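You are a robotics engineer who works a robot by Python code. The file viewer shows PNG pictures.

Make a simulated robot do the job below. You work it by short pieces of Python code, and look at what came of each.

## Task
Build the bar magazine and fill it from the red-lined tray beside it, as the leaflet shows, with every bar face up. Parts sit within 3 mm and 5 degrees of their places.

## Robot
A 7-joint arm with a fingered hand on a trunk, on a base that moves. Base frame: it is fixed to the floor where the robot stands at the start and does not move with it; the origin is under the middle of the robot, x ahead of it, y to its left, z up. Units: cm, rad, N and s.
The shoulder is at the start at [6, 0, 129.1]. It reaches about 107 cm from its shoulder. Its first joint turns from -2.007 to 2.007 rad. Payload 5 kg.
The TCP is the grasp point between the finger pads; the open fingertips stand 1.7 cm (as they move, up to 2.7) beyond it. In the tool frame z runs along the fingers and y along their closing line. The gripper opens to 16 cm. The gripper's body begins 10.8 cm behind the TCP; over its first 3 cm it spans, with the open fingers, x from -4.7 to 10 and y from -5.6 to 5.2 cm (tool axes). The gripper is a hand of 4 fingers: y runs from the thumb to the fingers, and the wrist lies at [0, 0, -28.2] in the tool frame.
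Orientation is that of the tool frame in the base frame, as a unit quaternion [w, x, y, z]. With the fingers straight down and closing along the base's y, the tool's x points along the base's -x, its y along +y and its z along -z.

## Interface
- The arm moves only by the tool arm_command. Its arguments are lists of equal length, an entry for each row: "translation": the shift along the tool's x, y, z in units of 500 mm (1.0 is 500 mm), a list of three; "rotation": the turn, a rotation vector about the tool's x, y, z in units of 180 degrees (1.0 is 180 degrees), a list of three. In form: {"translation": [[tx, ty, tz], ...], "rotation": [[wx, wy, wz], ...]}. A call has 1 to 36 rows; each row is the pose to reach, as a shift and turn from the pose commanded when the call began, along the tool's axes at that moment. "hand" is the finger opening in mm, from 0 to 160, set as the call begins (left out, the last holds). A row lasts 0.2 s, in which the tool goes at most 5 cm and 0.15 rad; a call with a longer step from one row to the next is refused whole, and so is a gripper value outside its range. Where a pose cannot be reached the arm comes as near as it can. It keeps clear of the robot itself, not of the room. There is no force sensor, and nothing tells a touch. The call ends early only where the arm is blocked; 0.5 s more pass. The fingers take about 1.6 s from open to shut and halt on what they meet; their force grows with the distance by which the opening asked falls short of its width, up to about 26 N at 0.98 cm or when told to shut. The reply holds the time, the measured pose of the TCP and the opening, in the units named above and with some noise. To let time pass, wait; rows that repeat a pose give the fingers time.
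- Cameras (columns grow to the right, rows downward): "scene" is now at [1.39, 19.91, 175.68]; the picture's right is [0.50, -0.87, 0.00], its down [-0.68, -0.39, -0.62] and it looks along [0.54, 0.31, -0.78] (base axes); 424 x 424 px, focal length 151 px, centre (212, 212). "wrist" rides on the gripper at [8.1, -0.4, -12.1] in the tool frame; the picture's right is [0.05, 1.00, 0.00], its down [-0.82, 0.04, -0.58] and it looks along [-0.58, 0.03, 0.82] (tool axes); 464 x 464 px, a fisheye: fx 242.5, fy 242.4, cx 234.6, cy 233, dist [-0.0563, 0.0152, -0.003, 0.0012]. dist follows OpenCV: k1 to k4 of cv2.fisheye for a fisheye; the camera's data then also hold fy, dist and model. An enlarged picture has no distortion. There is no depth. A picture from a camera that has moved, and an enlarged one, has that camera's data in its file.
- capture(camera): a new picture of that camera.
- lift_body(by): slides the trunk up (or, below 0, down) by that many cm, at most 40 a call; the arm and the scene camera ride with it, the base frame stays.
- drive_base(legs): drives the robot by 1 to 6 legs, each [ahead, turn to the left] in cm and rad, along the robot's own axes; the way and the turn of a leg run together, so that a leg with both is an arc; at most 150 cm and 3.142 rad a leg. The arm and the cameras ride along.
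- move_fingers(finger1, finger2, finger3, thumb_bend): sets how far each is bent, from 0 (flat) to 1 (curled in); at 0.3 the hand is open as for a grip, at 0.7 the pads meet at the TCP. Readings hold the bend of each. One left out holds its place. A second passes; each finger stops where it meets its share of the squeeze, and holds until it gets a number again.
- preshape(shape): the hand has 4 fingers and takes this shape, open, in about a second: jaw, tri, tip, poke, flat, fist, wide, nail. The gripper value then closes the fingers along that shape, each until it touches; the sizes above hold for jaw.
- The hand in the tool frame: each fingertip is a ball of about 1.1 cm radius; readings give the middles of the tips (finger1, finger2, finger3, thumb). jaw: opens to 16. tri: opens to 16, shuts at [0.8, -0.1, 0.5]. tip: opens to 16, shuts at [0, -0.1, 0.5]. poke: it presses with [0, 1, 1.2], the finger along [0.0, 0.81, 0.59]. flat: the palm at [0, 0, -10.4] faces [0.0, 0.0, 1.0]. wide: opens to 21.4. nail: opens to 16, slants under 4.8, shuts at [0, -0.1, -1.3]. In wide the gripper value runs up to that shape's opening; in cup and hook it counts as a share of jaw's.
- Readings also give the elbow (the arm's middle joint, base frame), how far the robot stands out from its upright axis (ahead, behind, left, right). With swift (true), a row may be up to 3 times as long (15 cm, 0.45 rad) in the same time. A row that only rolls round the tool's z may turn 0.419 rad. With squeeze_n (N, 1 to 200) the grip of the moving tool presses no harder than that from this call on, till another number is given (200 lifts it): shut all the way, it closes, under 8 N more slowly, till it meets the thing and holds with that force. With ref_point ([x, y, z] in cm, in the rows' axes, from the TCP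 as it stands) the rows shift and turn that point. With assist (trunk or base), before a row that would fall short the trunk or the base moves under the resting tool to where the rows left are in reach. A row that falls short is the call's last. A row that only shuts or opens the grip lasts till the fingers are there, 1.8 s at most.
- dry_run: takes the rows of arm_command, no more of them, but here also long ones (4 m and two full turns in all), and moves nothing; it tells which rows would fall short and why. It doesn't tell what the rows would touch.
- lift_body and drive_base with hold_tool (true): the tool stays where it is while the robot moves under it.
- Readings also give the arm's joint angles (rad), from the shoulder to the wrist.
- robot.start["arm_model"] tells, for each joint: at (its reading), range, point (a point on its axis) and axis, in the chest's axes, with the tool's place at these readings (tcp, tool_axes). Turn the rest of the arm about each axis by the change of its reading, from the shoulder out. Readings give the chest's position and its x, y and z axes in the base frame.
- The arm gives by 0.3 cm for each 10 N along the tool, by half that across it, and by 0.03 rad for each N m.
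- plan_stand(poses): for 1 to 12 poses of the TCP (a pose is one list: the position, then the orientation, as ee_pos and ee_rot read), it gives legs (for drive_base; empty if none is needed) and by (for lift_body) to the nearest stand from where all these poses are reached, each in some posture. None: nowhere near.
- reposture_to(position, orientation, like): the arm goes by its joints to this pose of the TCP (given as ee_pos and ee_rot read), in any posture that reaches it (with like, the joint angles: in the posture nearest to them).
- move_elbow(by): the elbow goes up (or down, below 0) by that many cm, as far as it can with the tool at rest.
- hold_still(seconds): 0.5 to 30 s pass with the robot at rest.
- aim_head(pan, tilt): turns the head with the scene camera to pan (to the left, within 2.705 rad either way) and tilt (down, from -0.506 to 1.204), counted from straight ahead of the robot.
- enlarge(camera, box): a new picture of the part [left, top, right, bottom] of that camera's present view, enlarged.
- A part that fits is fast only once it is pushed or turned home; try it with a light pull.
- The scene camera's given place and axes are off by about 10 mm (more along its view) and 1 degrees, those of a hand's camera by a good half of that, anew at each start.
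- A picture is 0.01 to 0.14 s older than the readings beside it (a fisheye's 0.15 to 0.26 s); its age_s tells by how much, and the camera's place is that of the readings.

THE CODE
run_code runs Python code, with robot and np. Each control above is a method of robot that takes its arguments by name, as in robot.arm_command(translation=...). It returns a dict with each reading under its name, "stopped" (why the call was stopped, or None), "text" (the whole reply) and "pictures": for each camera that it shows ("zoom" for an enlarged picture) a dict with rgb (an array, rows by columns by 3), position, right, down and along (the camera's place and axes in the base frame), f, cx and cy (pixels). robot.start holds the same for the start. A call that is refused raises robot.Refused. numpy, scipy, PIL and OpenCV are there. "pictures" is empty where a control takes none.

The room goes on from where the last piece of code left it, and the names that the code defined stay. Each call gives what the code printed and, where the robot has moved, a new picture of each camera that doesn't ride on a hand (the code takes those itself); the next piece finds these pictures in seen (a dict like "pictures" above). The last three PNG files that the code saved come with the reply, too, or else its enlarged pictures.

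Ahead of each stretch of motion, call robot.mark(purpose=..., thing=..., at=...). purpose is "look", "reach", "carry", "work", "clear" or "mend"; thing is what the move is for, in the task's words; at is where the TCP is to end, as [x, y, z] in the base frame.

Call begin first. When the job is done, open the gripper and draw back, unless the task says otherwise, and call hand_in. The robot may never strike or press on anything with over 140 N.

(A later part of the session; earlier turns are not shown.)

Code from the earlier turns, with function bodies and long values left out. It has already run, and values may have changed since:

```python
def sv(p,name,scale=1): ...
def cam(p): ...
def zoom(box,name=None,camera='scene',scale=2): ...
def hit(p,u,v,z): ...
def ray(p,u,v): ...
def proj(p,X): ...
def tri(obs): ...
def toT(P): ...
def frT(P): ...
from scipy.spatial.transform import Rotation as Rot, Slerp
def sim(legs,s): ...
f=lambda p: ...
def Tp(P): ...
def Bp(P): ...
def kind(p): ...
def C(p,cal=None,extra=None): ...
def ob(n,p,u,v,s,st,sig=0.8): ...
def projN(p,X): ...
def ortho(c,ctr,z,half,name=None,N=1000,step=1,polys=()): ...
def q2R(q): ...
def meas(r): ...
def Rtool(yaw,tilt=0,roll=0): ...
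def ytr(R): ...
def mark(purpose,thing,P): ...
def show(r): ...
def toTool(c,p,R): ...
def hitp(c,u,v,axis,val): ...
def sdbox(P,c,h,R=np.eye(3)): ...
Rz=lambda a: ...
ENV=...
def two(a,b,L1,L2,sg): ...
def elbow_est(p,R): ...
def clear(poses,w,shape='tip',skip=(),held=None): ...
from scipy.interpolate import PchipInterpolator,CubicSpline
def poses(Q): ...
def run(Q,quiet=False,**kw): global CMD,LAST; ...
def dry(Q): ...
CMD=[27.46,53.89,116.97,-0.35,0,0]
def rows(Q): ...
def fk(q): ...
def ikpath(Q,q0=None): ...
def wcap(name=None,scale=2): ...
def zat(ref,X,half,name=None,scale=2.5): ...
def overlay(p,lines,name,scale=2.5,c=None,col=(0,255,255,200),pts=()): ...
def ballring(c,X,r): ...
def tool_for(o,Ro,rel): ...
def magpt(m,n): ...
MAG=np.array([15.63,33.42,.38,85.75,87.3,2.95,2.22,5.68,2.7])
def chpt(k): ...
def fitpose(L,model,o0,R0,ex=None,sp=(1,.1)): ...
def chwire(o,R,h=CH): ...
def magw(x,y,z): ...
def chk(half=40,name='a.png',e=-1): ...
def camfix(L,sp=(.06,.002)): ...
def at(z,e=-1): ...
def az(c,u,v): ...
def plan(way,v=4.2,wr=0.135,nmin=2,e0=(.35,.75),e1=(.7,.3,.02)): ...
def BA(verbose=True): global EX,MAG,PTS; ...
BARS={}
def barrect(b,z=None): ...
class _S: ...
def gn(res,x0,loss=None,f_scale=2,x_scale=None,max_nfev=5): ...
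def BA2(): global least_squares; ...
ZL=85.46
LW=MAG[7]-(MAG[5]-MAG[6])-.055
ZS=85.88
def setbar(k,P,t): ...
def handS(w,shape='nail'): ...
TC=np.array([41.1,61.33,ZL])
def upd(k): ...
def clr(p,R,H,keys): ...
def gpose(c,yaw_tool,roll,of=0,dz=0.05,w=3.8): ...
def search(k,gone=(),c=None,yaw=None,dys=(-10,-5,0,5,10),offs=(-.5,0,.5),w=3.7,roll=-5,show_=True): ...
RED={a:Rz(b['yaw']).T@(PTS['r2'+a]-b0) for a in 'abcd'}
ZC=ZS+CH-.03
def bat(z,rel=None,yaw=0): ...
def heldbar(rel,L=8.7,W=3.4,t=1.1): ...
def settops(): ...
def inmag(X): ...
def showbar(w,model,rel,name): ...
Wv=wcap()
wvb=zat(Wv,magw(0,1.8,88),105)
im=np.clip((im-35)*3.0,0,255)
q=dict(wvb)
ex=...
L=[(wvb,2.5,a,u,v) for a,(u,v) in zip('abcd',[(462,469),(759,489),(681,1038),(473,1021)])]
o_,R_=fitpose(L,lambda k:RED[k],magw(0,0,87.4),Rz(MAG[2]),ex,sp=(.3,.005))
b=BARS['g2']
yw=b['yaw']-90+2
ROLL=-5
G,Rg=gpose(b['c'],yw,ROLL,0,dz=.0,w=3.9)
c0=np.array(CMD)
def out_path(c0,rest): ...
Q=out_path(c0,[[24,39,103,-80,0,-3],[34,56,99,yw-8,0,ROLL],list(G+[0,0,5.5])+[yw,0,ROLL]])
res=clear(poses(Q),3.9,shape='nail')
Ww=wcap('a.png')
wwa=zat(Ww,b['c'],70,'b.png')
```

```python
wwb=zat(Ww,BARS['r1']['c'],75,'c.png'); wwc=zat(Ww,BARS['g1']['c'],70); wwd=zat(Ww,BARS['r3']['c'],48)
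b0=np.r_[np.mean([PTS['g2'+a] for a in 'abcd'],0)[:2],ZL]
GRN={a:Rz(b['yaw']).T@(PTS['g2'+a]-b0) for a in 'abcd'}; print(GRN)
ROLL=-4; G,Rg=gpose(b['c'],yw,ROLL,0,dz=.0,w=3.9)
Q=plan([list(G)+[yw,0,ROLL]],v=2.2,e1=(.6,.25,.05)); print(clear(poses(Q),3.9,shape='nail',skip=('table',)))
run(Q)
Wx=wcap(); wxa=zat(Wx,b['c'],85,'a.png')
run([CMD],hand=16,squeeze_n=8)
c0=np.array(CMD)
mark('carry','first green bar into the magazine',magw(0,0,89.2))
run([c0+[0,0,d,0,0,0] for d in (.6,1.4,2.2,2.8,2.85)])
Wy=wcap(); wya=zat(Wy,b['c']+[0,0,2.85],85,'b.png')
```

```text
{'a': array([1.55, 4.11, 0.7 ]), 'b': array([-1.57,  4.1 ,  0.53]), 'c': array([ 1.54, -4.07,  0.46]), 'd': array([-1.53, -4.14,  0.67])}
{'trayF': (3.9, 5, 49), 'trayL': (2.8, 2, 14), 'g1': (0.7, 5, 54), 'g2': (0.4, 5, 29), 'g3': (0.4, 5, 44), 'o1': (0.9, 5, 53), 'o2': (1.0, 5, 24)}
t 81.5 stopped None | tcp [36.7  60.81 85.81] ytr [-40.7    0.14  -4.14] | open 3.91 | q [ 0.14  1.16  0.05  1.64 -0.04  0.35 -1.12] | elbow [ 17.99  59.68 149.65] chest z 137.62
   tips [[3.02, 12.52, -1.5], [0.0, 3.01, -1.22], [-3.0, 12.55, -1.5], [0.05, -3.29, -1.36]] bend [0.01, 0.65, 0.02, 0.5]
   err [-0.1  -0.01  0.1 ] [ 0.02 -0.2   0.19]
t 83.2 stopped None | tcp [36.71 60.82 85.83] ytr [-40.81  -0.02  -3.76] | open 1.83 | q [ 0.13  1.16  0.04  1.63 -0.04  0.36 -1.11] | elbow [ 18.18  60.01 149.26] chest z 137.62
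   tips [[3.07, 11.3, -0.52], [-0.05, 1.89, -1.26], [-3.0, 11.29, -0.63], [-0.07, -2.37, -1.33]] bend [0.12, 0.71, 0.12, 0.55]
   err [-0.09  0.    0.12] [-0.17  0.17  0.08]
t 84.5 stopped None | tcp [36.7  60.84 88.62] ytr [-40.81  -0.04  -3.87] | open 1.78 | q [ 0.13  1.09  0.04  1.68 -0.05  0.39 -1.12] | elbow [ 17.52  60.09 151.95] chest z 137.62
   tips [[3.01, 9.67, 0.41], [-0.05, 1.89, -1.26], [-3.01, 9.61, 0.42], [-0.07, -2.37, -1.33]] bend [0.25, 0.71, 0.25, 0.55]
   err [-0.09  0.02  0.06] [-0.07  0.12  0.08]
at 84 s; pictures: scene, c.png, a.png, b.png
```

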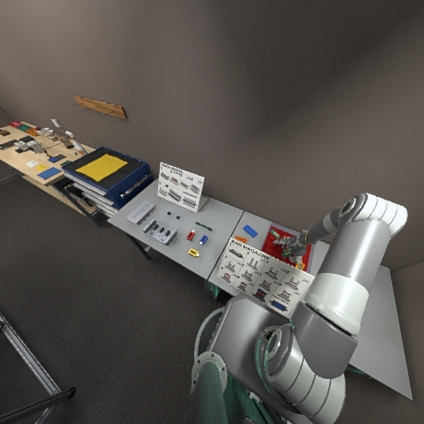

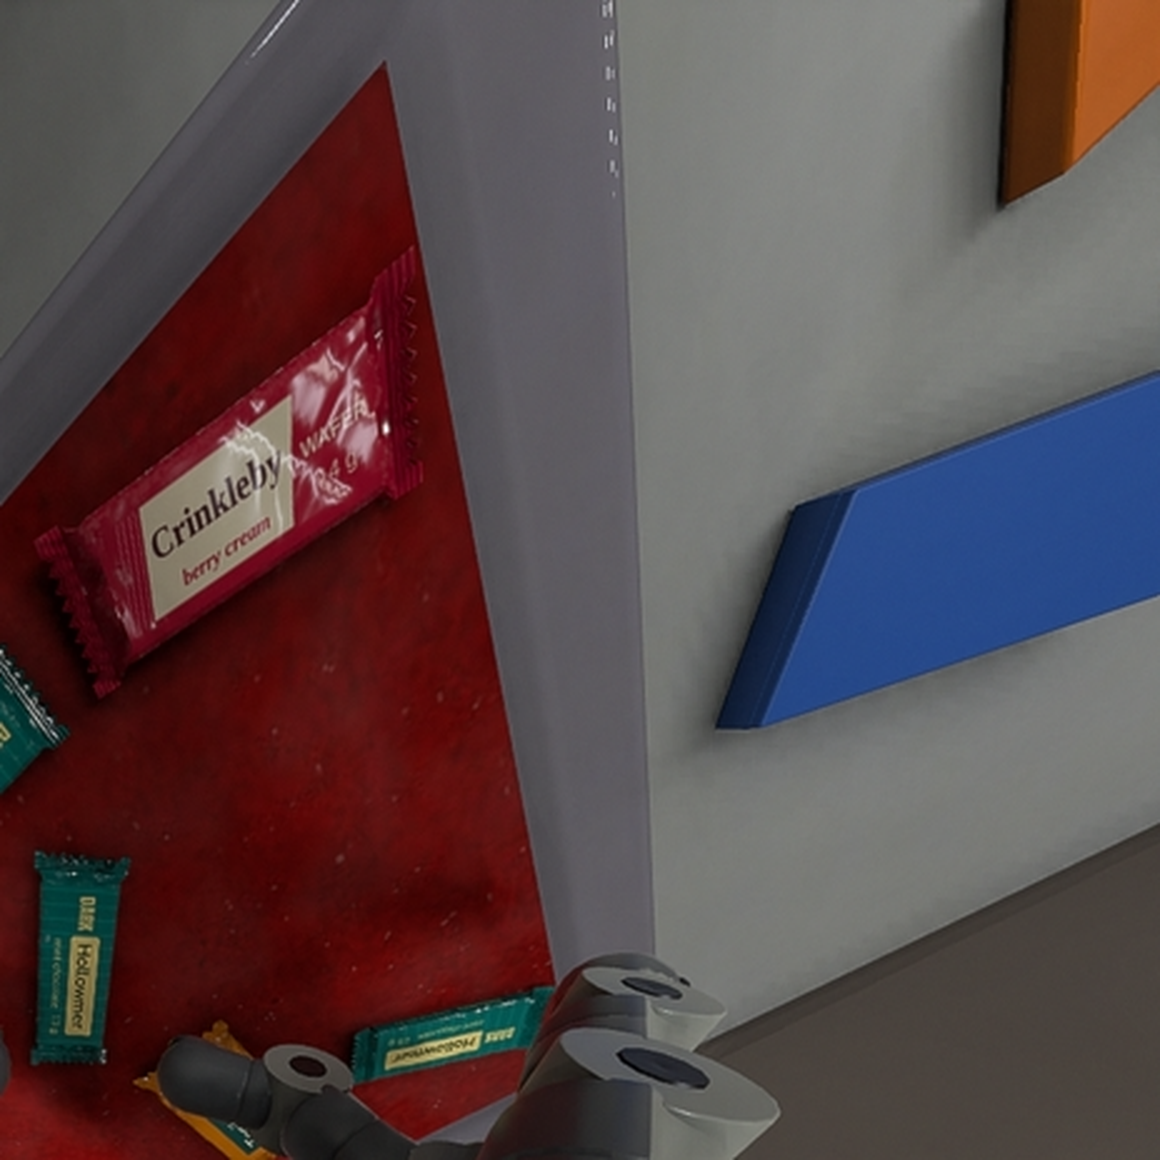

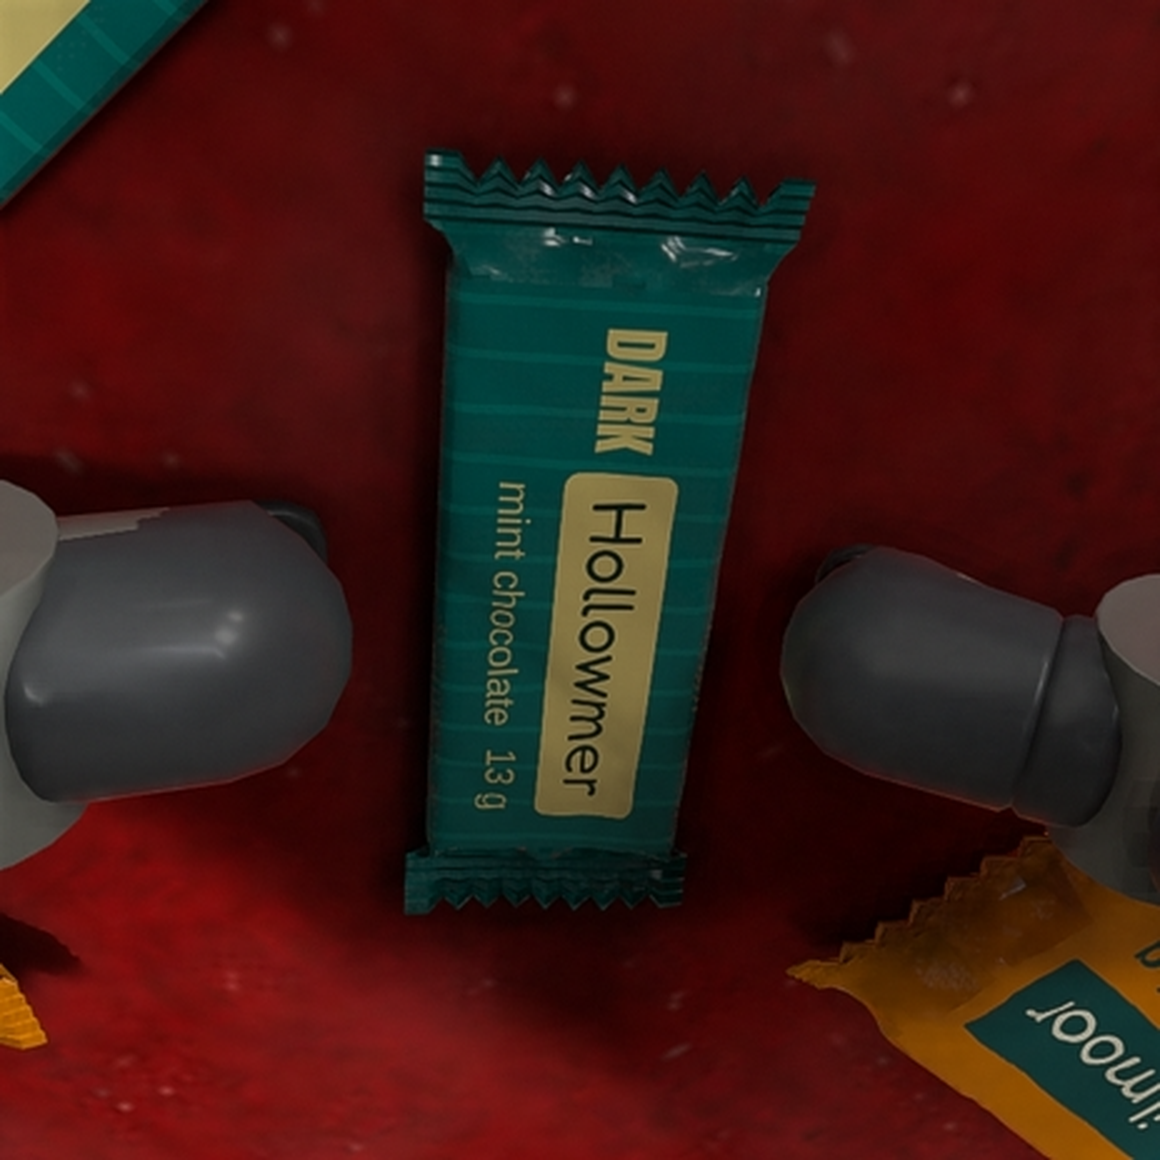

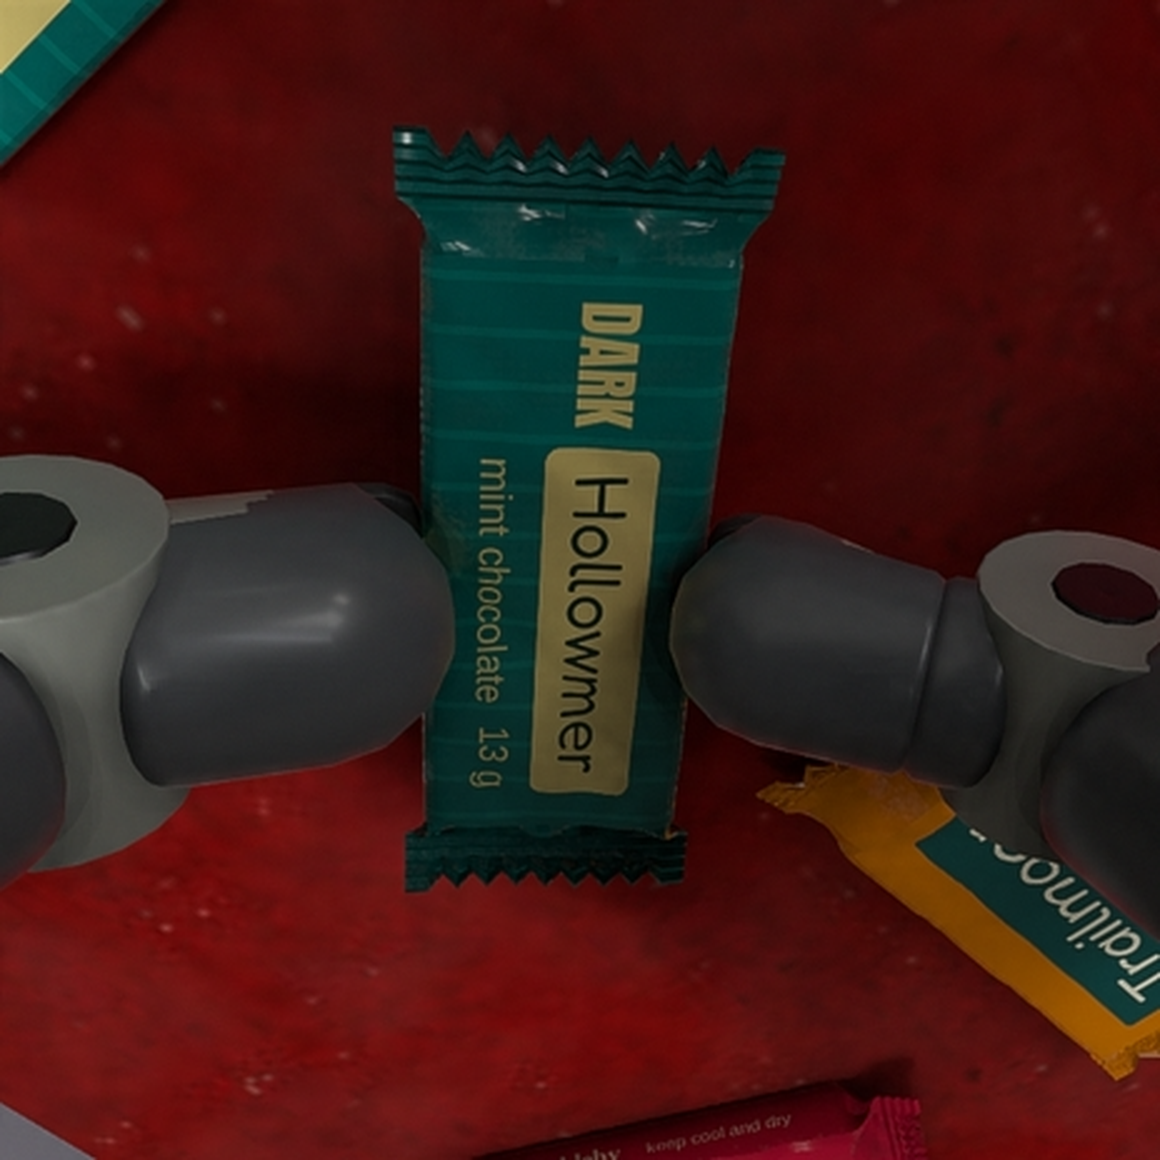

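```python
def inhand(pic,cs,model,o0,yaw0,ex=None,sp=(.5,.04),R0=None):
    o_,R_=fitpose([(pic,2.5,a,u,v) for a,(u,v) in cs.items()],lambda k:model[k],o0,Rz(yaw0) if R0 is None else R0,ex,sp=sp)
    pg,Rg=np.array(CMD[:3]),Rtool(*CMD[3:]); print('pose',o_,Rot.from_matrix(R_).as_euler('ZYX',degrees=True),'in tool',Rg.T@(o_-pg))
    return (Rg.T@(o_-pg),Rg.T@R_),o_,R_
_=inhand(wxa,dict(a=(817,184),b=(425,150),c=(681,905),d=(405,914)),GRN,b0,b['yaw'])
BT,o_,R_=inhand(wya,dict(a=(785,152),b=(393,126),c=(683,883),d=(406,892)),GRN,b0+[0,0,2.8],b['yaw']+2)
ENV.pop('g2')
hov=bat(ZC+.7); print(np.array(hov))
c0=np.array(CMD); h=np.array(hov)
Q=plan([c0+[-.3,-.6,4.5,0,0,0],[33,53,99,-56,0,-3],[24,39,102,-82,h[4],h[5]],h+[1.5,.3,1.2,0,0,0],hov],v=3.8)
res=clear(poses(Q[1:]),2.5,shape='nail',held=heldbar(BT,8.2,3.1,.95)); print(len(Q),res)
assert min(v[0] for v in res.values())>0.55
run(Q)
Ws=wcap(); wsa=zat(Ws,magw(0,.6,ZC+.5),105,'a.png')
```

```text
res px [-0.   0.3 -0.  -0.3 -0.  -0.2  0.1  0.2] sd [0.02 0.01 0.04] [0.46 0.45 0.11]
pose [36.73 60.67 85.41] [47.16 -1.05 -0.83] in tool [-0.05 -0.37  3.13]
res px [-0.   0.2 -0.  -0.2  0.1 -0.2 -0.   0.2] sd [0.02 0.01 0.04] [0.48 0.44 0.1 ]
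pose [36.54 60.67 88.15] [48.9  -2.33 -1.28] in tool [ 0.1  -0.31  0.39]
[ 15.89  33.39  99.4  -89.45  -1.28  -1.68]
15 {'ch1': (0.7, 13, 84), 'ch2': (0.7, 13, 88)}
t 87.6 stopped None | tcp [15.82 33.22 99.47] ytr [-89.16  -1.3   -1.74] | open 1.78 | q [ 0.68  0.75 -0.09  2.04  0.18  0.41 -1.13] | elbow [  3.95  45.93 163.27] chest z 137.66
   tips [[3.08, 9.77, 0.33], [-0.05, 1.83, -1.24], [-3.06, 9.86, 0.29], [-0.07, -2.37, -1.33]] bend [0.24, 0.71, 0.24, 0.55]
   err [-0.07 -0.17  0.07] [ 0.02 -0.06  0.29]
at 88 s; pictures: scene, a.png
```

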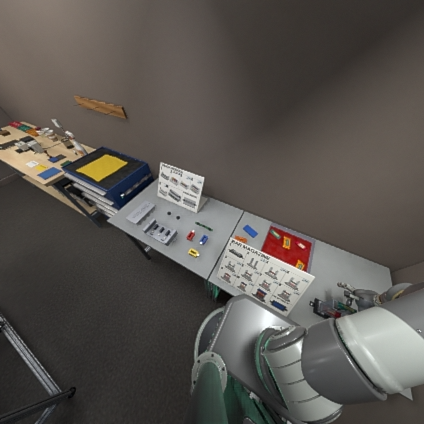

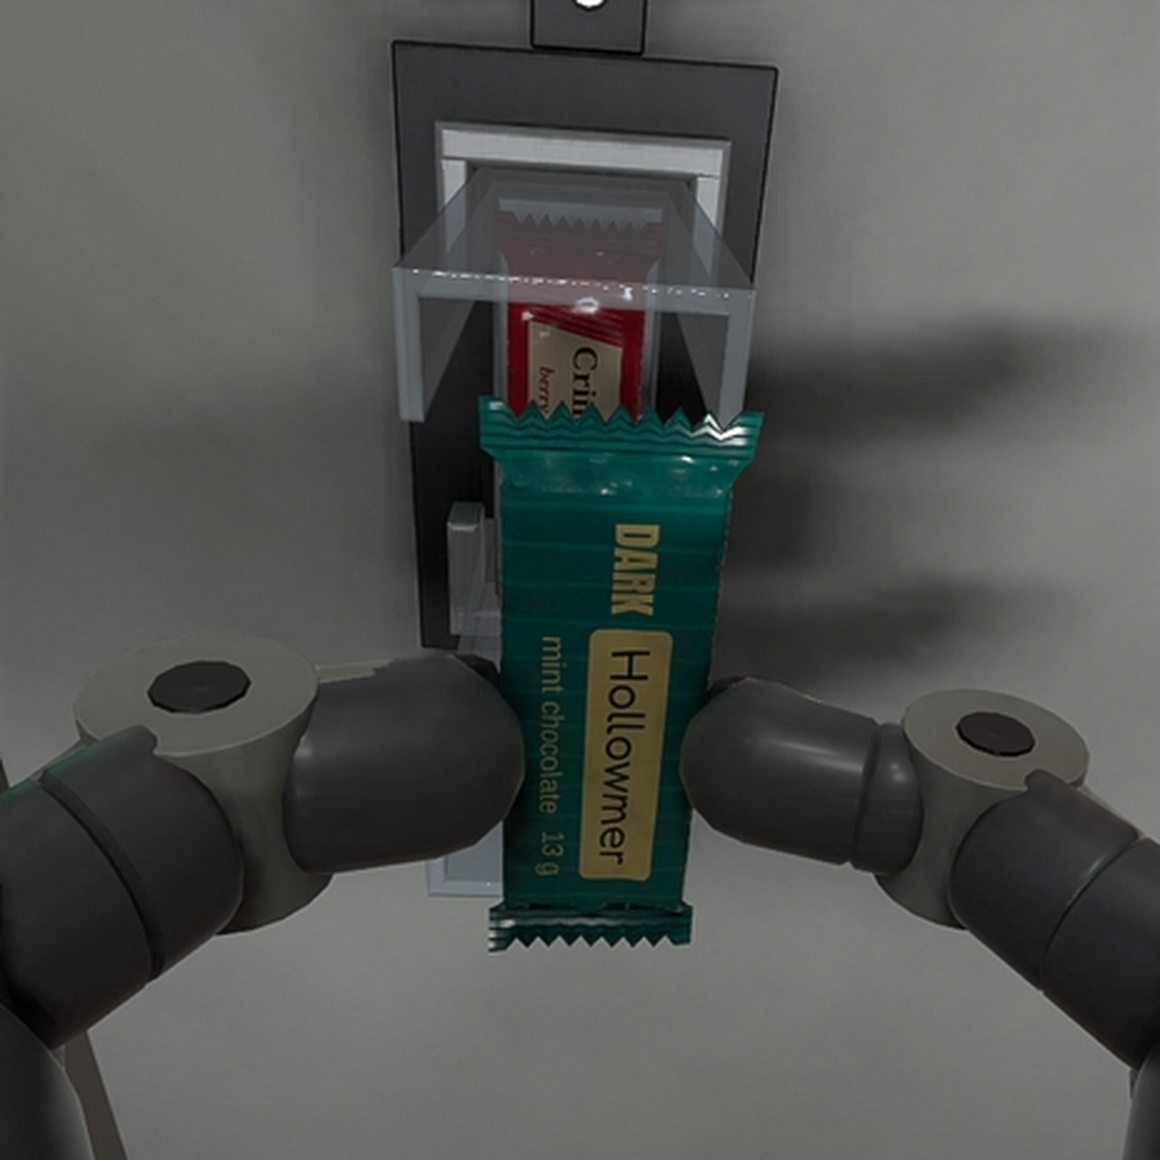

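```python
ex=camfix([(wsa,2.5,k,u,v) for k,(u,v) in dict(LwF=(392,266),LwB=(756,290),LfF=(400,421),RwF=(428,895),oc_F_L=(435,122),oc_B_L=(730,141),oc_F_R=(452,633)).items()],sp=(.3,.006))
BT0=BT
BT,o_,R_=inhand(wsa,dict(a=(764,412),b=(479,397),c=(690,943),d=(489,950)),GRN,magw(0,0,ZC+.7),MAG[2],ex,sp=(.5,.02))
print(inmag(o_)); print(BT0[0],BT[0])
zs=zat(seen['scene'],magw(0,0,95),30); overlay(zs,[[o_+R_@GRN[k] for k in 'abdca']]+chwire(magw(0,LW,ZS),Rz(MAG[2]-90)),'a.png',c=C(zs,extra=EX['S1']))
```

```text
camfix [0.39 0.06 0.41] [ 0.08 -0.04 -0.07] res [-0.2  0.7  0.4 -0.4  0.1 -0.2 -0.3 -0.1 -0.3 -0.   0.3  0.1 -0.1 -0.1]
res px [-0.2  0.7  0.  -0.7  0.1 -0.3  0.2  0.3] sd [0.01 0.03 0.05] [0.45 0.67 0.14]
pose [16.14 33.37 99.58] [0.27 0.21 0.2 ] in tool [-0.02  0.26 -0.17]
[ 0.55 -0.13 99.58]
[ 0.1  -0.31  0.39] [-0.02  0.26 -0.17]
at 88 s; pictures: a.png
```

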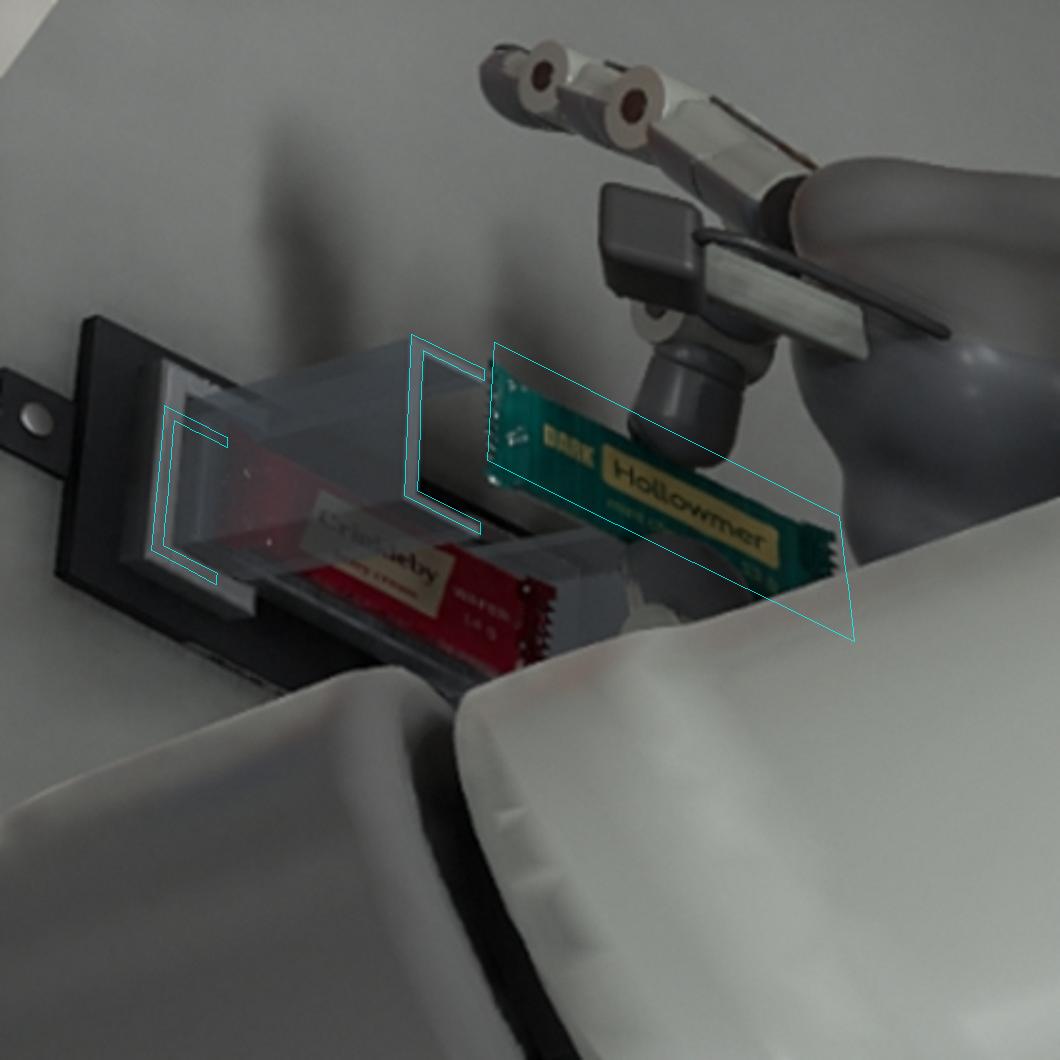

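```python
BT,_,_=inhand(wsa,dict(a=(764,412),b=(479,397),c=(690,943),d=(489,950)),GRN,magw(0,0,ZC+.7),MAG[2],None,sp=(.5,.02)); print(BT[0]); BT=BT0
E1=(.6,.25,.04,.003)
run([bat(98.5),bat(97.6)]+[bat(z) for z in (96,94,92,90.4,89.5,89.12,89.1,89.1)])
def bright(w,name,lo=30,g=2.6):
    q=dict(w); q['rgb']=np.clip((np.array(w['rgb']).astype(float)-lo)*g,0,255); sv(q,name,2.5)
Wv=wcap(); wvb=zat(Wv,magw(0,1.5,89),105); bright(wvb,'a.png')
```

```text
res px [-0.2  0.7 -0.  -0.7  0.1 -0.3  0.2  0.3] sd [0.01 0.03 0.05] [0.44 0.67 0.14]
pose [15.74 33.3  99.18] [0.35 0.24 0.15] in tool [-0.1  -0.15  0.21]
[-0.1  -0.15  0.21]
t 89.8 stopped None | tcp [15.88 33.26 89.49] ytr [-89.32  -1.42  -1.51] | open 1.79 | q [ 0.73  0.99 -0.03  1.95  0.23  0.24 -1.11] | elbow [  7.2   41.38 155.44] chest z 137.66
   tips [[2.96, 9.96, 0.19], [-0.05, 1.83, -1.24], [-3.04, 9.96, 0.27], [-0.07, -2.37, -1.33]] bend [0.23, 0.71, 0.23, 0.55]
   err [-0.01 -0.13 -0.01] [0.14 0.17 0.13]
at 90 s; pictures: scene, a.png
```

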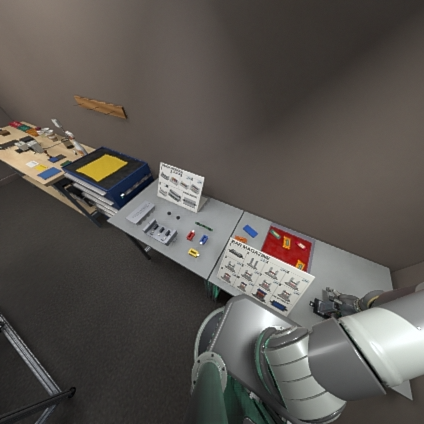

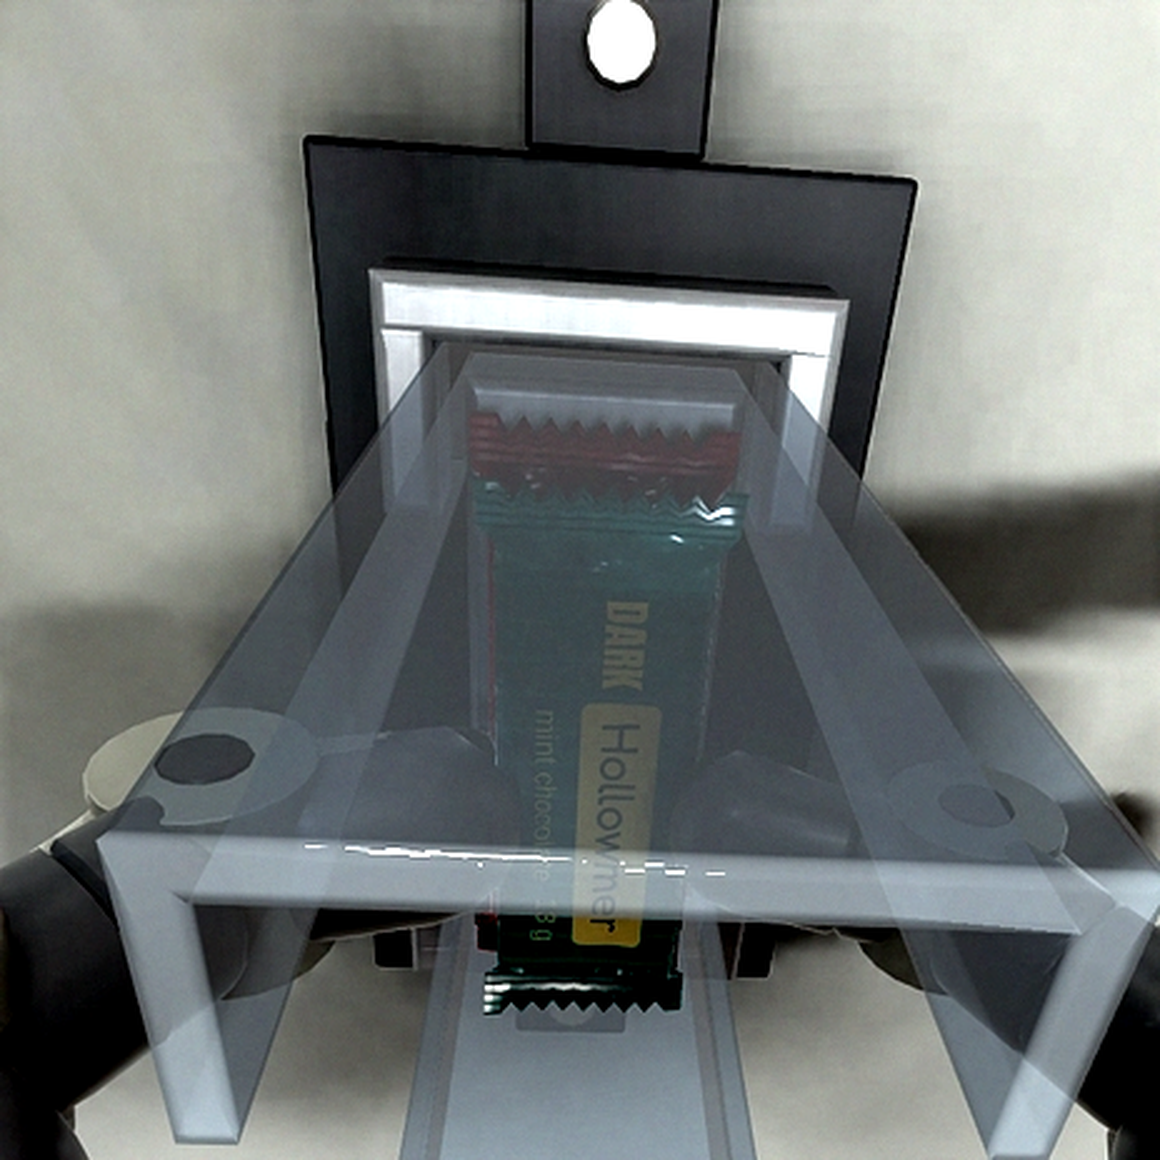

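```python
ex=camfix([(wvb,2.5,k,u,v) for k,(u,v) in dict(oc_F_L=(369,268),oc_B_L=(850,300),co_F_L=(386,511),co_B_L=(809,533),oc_B_R=(731,981),LwF=(97,832),LfF=(175,1143)).items()],sp=(.15,.005))
BT,o_,R_=inhand(wvb,dict(a=(750,494),b=(475,479),c=(678,1008),d=(484,1014)),GRN,magw(0,0,89.1),MAG[2],ex,sp=(.3,.02)); print(inmag(o_))
```

```text
camfix [-0.07 -0.03 -0.01] [ 0.12 -0.18  0.26] res [ 0.1 -0.8 -0.   0.  -0.9  0.4  0.2  1.3  1.  -0.3 -0.3  0.3  0.3 -0.5]
res px [-0.2  0.7 -0.  -0.8  0.2 -0.3  0.   0.4] sd [0.01 0.03 0.06] [0.46 0.69 0.14]
pose [15.66 33.3  89.09] [0.54 0.16 0.12] in tool [-0.1  -0.24  0.4 ]
[ 0.08 -0.19 89.09]
at 90 s; pictures: none, as the robot has not moved
```

```python
run([bat(88.8),bat(88.55),bat(88.5)])
mark('clear','first green bar in the magazine',magw(0,0,101))
run([CMD],hand=39,squeeze_n=20)
Wv=wcap(); wvb=zat(Wv,magw(0,1.5,89),105); bright(wvb,'a.png')
zs=zat(seen['scene'],[43,61.3,86],30)
ortho(C(zs,extra=EX['S1']),TC[:2],86.1,17,'b.png',step=2,polys=[barrect(v) for k,v in BARS.items() if k in ENV])
```

```text
t 90.7 stopped None | tcp [15.78 33.55 88.92] ytr [-89.9   -0.81  -1.83] | open 1.8 | q [ 0.73  1.   -0.02  1.95  0.24  0.21 -1.09] | elbow [  7.43  41.41 155.52] chest z 137.67
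   tips [[2.95, 10.07, 0.1], [-0.05, 1.83, -1.24], [-3.04, 9.96, 0.27], [-0.07, -2.37, -1.33]] bend [0.22, 0.71, 0.22, 0.55]
   err [-0.02 -0.03  0.01] [-0.35  0.   -0.26]
t 92.2 stopped None | tcp [15.78 33.57 88.89] ytr [-89.9   -0.81  -1.83] | open 3.79 | q [ 0.73  1.   -0.02  1.95  0.24  0.21 -1.09] | elbow [  7.15  41.34 154.98] chest z 137.66
   tips [[3.01, 12.06, -1.26], [-0.03, 2.96, -1.23], [-3.07, 12.44, -1.34], [-0.01, -3.27, -1.47]] bend [0.04, 0.65, 0.03, 0.5]
   err [-0.03 -0.01 -0.02] [-0.35  0.   -0.26]
at 92 s; pictures: scene, a.png, b.png
```

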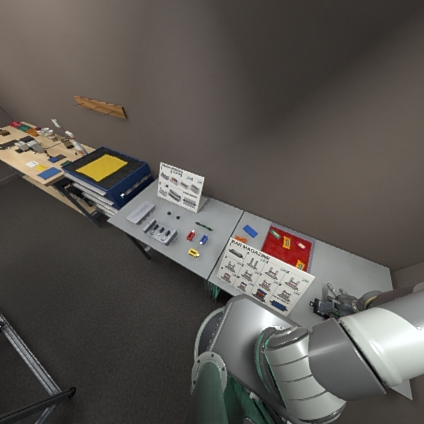

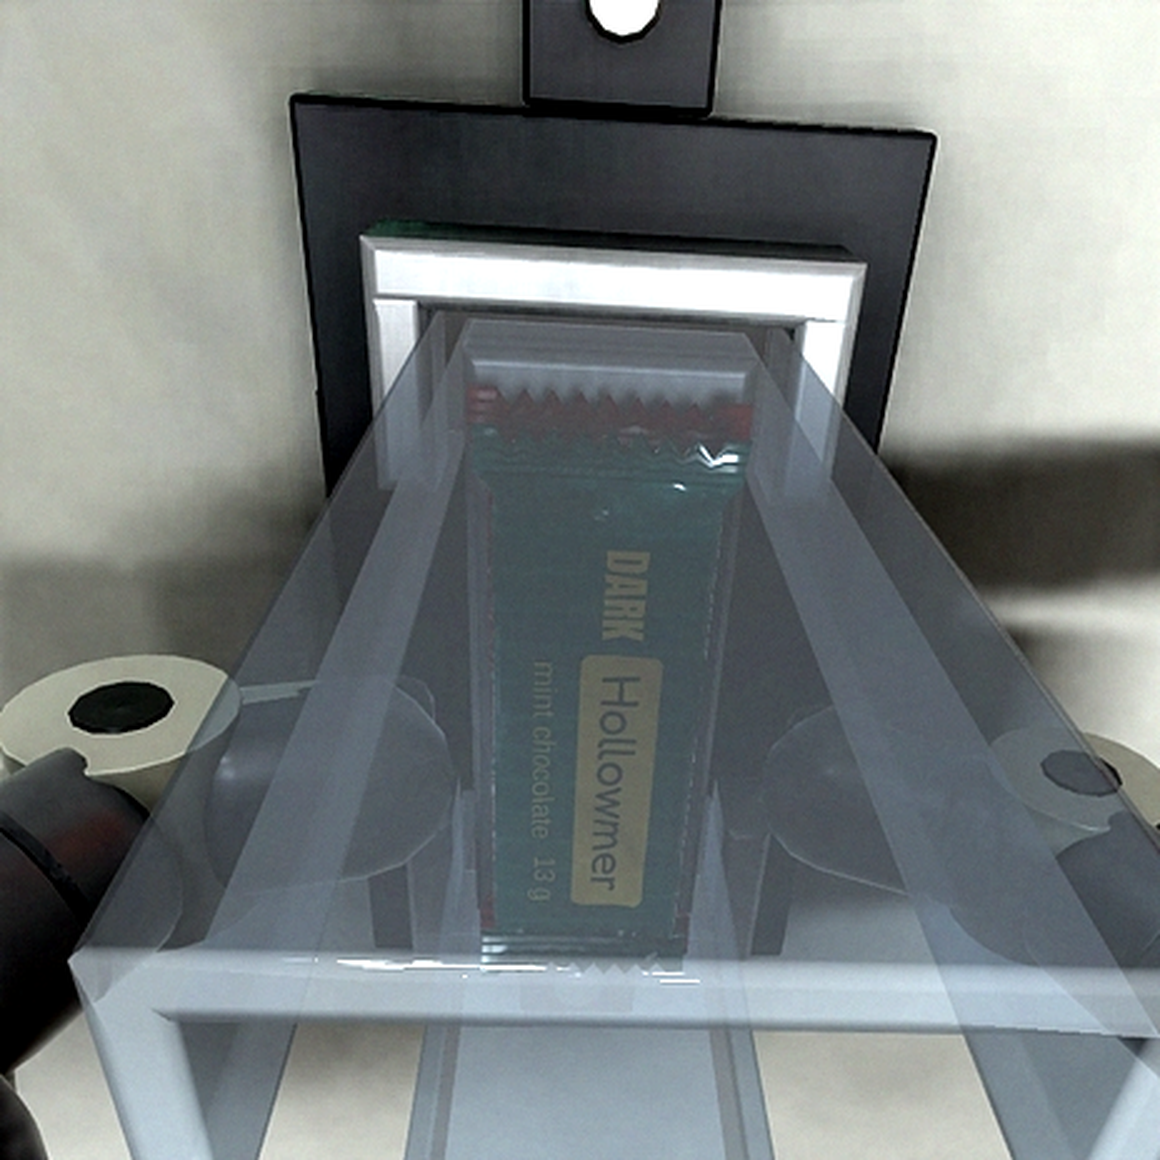

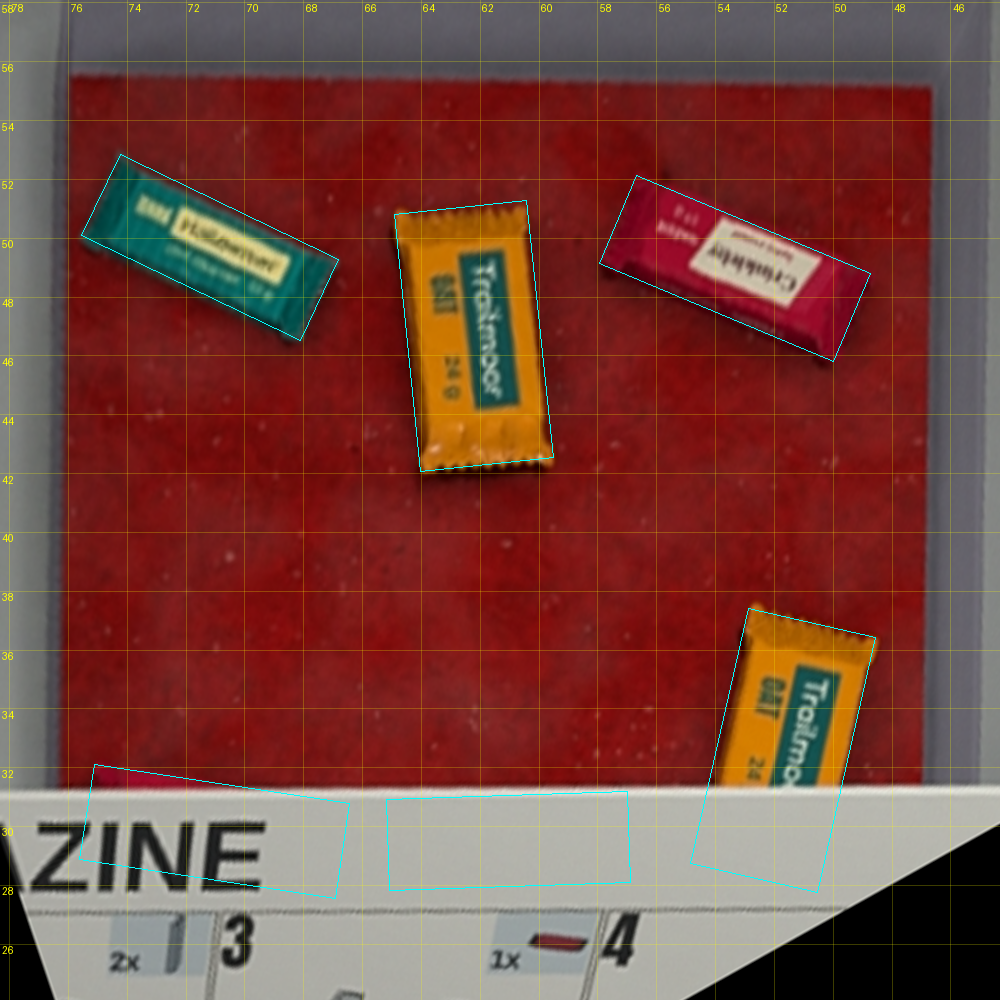

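```python
ex=camfix([(wvb,2.5,k,u,v) for k,(u,v) in dict(oc_F_L=(359,236),oc_B_L=(868,263),co_F_L=(378,490),co_B_L=(829,508),LwF=(70,958)).items()],sp=(.15,.005))
_,o_,R_=inhand(wvb,dict(a=(754,444),b=(471,427),c=(683,972)),GRN,magw(0,0,88.5),MAG[2],ex,sp=(.3,.005)); print(inmag(o_))
def rake(pt,yaw,roll=17,h=1.25):
    R=Rtool(yaw,0,roll); return list(np.r_[pt[:2],ZL+h]-R@[0,12.5,-1.45])+[yaw,0,roll]
b=BARS['g3']; nvec=lambda y:Rz(y)[:,0]
s0=b['c']+3.75*nvec(-12); s0[1]=70.35
K0=rake(s0,-104); K1=rake([49.5,70.4],-93); K2=rake([43.9,70.4],-92)
up=lambda k,d:list(np.array(k)+[0,0,d,0,0,0])
for k in (K0,K1,K2): print(np.array(k),clear(poses([k]),3.9,shape='nail',skip=('table',)))
c0=np.array(CMD)
Q=out_path(c0,[[24,39,103,-92,0,2],[37.5,63,99.5,-102,0,14],up(K0,4.5)])
print(len(Q),clear(poses(Q[3:]),3.9,shape='nail')); dry(list(Q)+[K0,K1,K2])
search('g3',c=[41.3,70.4,86],yaw=-2,roll=-3)
```

```text
camfix [-0.18 -0.07 -0.01] [ 0.27 -0.08 -0.04] res [ 0.6 -0.2 -0.2 -0.2  0.7  0.  -1.1 -0.  -0.1  0.1]
res px [ 0.2  0.2 -0.5  0.   0.3 -0.4] sd [0.01 0.02 0.05] [0.27 0.28 0.15]
pose [15.54 33.51 88.71] [ 0.08 -0.03 -0.19] in tool [-0.07 -0.27  0.19]
[-0.04  0.02 88.71]
[  41.33   73.34   88.98 -104.      0.     17.  ] {'trayB': (0.9, 0, 14), 'trayL': (1.0, 0, 8), 'g3': (0.3, 0, 13), 'o2': (1.8, 0, 43)}
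[ 37.14  71.05  88.98 -93.     0.    17.  ] {'trayL': (1.2, 0, 8), 'r1': (4.1, 0, 57), 'g3': (-0.9, 0, 14), 'o2': (1.5, 0, 44)}
[ 31.53  70.83  88.98 -92.     0.    17.  ] {'trayF': (1.2, 0, 57), 'trayL': (1.3, 0, 8), 'r1': (3.0, 0, 29), 'g3': (1.8, 0, 44), 'o2': (2.0, 0, 44)}
20 {'trayB': (1.5, 16, 14), 'trayL': (1.9, 16, 14), 'ch1': (3.3, 0, 59), 'ch2': (3.3, 0, 59), 'g3': (3.8, 16, 14), 'o2': (4.1, 15, 44)}
every row is in reach
fingertips at the last pose, as now bent (base frame): [[94.7, 68.8, 86.6], [86.9, 63.8, 89.3], [96.4, 63.0, 86.7], [81.2, 62.4, 91.3]]
g3 yaw -92 plain (1.02, 'trayB') best (1.03, 'trayB', 0, 0.5)
g3 yaw 88 plain (-0.05, 'r1') best (-0.05, 'r1', 10, 0.5)
at 92 s; pictures: scene
```

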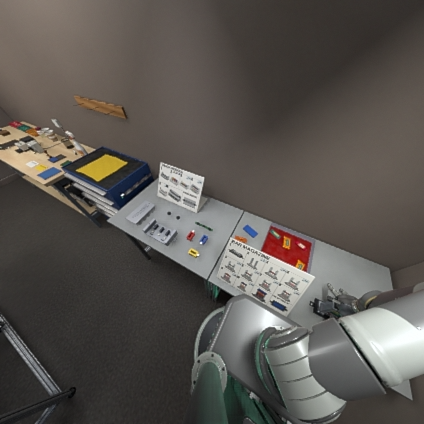

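```python
def plan(way,v=4.2,wr=0.135,e0=(.35,.75),e1=(.7,.3,.06,.004)):
    Wy=np.array([CMD]+[list(w)+[0]*(6-len(w)) for w in way],float)
    seg=np.maximum(np.linalg.norm(np.diff(Wy[:,:3],axis=0),axis=1)/v,np.radians(np.linalg.norm(np.diff(Wy[:,3:],axis=0),axis=1))/wr)+1e-6
    s=np.r_[0,np.cumsum(seg)]; f=PchipInterpolator(s,Wy)
    ss=np.linspace(0,s[-1],600); Q=f(ss)
    c=np.r_[0,np.cumsum(np.maximum(np.linalg.norm(np.diff(Q[:,:3],axis=0),axis=1)/v,np.radians(np.linalg.norm(np.diff(Q[:,3:],axis=0),axis=1))/wr)+1e-9)]
    n=max(0,int(np.ceil(c[-1]-sum(e0)-sum(e1)))); wts=np.r_[e0,np.ones(n),e1]
    u=np.cumsum(wts)/wts.sum()*c[-1]
    out=f(np.interp(u,c,ss)); out[-1]=Wy[-1]; return out
Q=plan([np.r_[c0[:2],95,c0[3:]],np.r_[c0[:2],100.2,c0[3:]],[24,39,103,-92,0,2],[37.5,63,100,-102,0,14],up(K0,5.5),up(K0,2.5),K0],v=3.8,e1=(.7,.55,.4,.25,.08,.004))
print(len(Q),clear(poses(Q[3:]),3.9,shape='nail',skip=('table',)))
mark('reach','second green bar, to rake it off the tray wall',K0[:3])
run(Q)
Wz=wcap('a.png'); zs=zat(seen['scene'],[48,68,88],30,'b.png')
```

```text
23 {'trayB': (0.9, 19, 14), 'trayL': (1.0, 18, 8), 'ch1': (3.6, 0, 59), 'ch2': (3.4, 0, 59), 'g3': (0.3, 19, 13), 'o2': (1.8, 18, 43)}
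t 97.0 stopped None | tcp [41.19 73.25 89.  ] ytr [-103.89   -0.09   16.91] | open 3.85 | q [-0.23  1.36 -0.23  1.06  0.04  1.23 -0.21] | elbow [ 19.52  72.29 141.96] chest z 137.61
   tips [[2.96, 12.25, -1.27], [-0.03, 2.96, -1.23], [-3.02, 12.41, -1.57], [-0.01, -3.27, -1.47]] bend [0.03, 0.65, 0.02, 0.5]
   err [-0.15 -0.09  0.02] [ 0.07 -0.11  0.11]
at 97 s; pictures: scene, a.png, b.png
```

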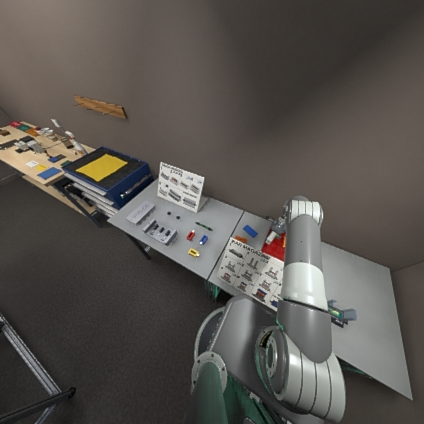

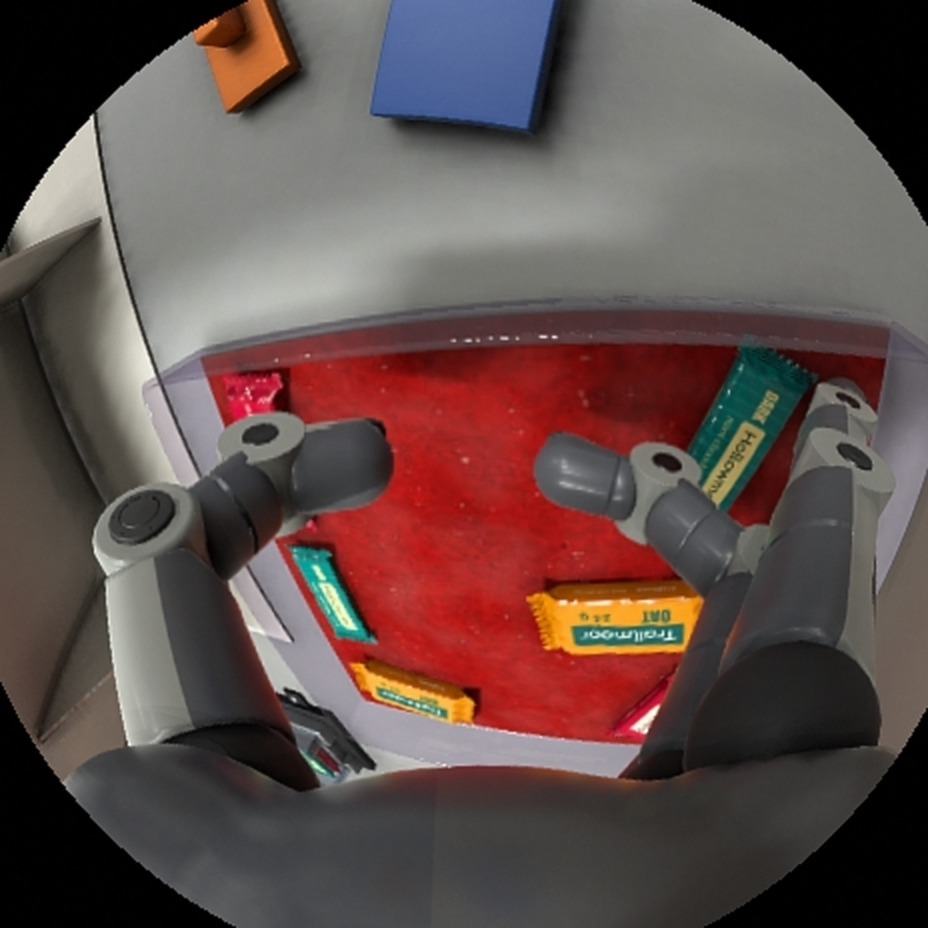

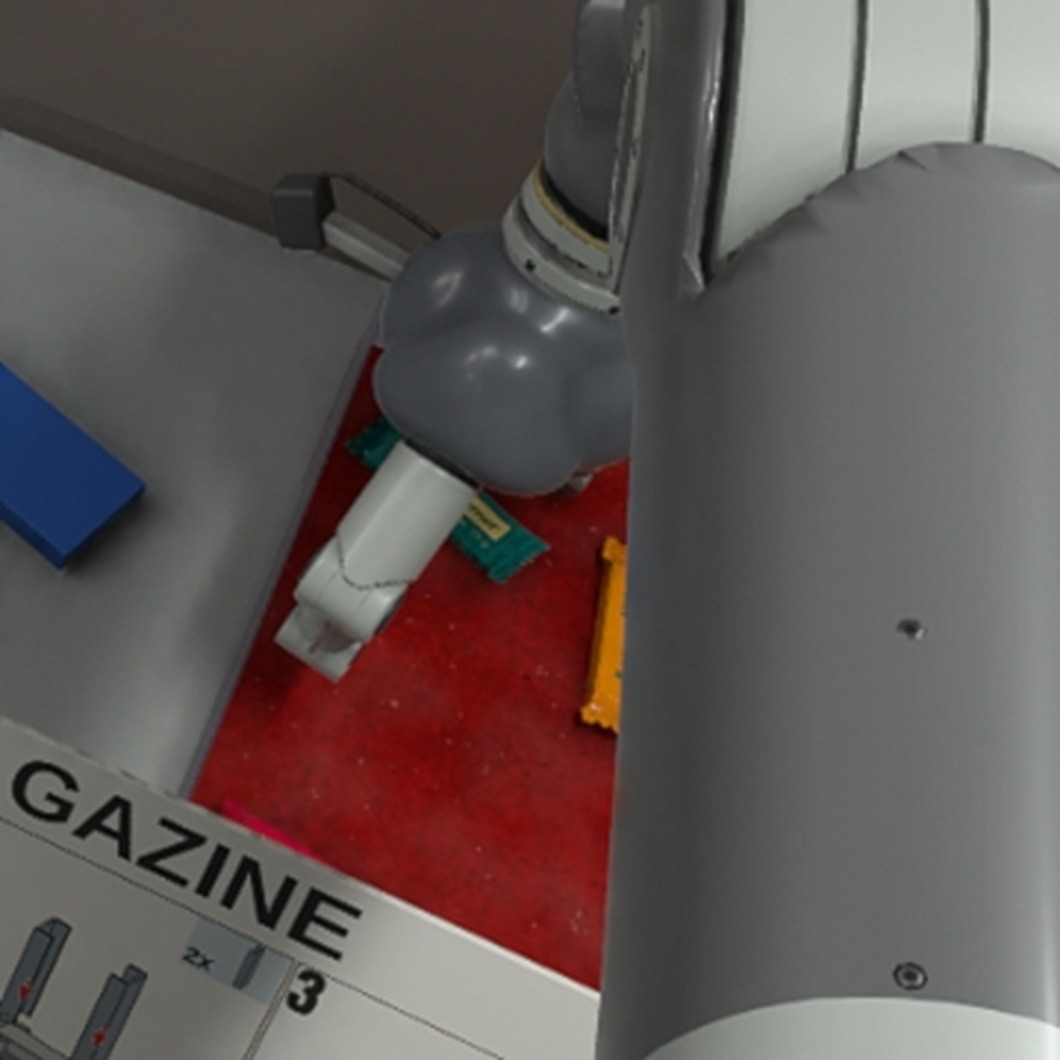

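```python
mark('work','rake the second green bar toward the middle of the tray',K2[:3])
run(plan([K1,K2],v=1.3,e0=(.5,),e1=(.6,.2,.01)))
Wz=wcap('a.png')
ortho(C(Wz),[43,70],86.1,8,'b.png',polys=[barrect(dict(c=np.array([41.3,70.4,86]),yaw=-2,L=8.2,W=3.1))])
```

```text
t 99.6 stopped None | tcp [31.47 70.74 89.07] ytr [-92.18   0.22  16.98] | open 3.85 | q [-0.25  1.18 -0.2   1.51  0.09  0.92 -0.34] | elbow [ 18.01  72.85 149.03] chest z 137.49
   tips [[2.95, 12.01, -1.03], [-0.03, 2.96, -1.23], [-3.02, 12.41, -1.57], [-0.01, -3.27, -1.47]] bend [0.04, 0.65, 0.02, 0.5]
   err [-0.06 -0.09  0.09] [-0.22 -0.01 -0.18]
at 100 s; pictures: scene, a.png, b.png
```

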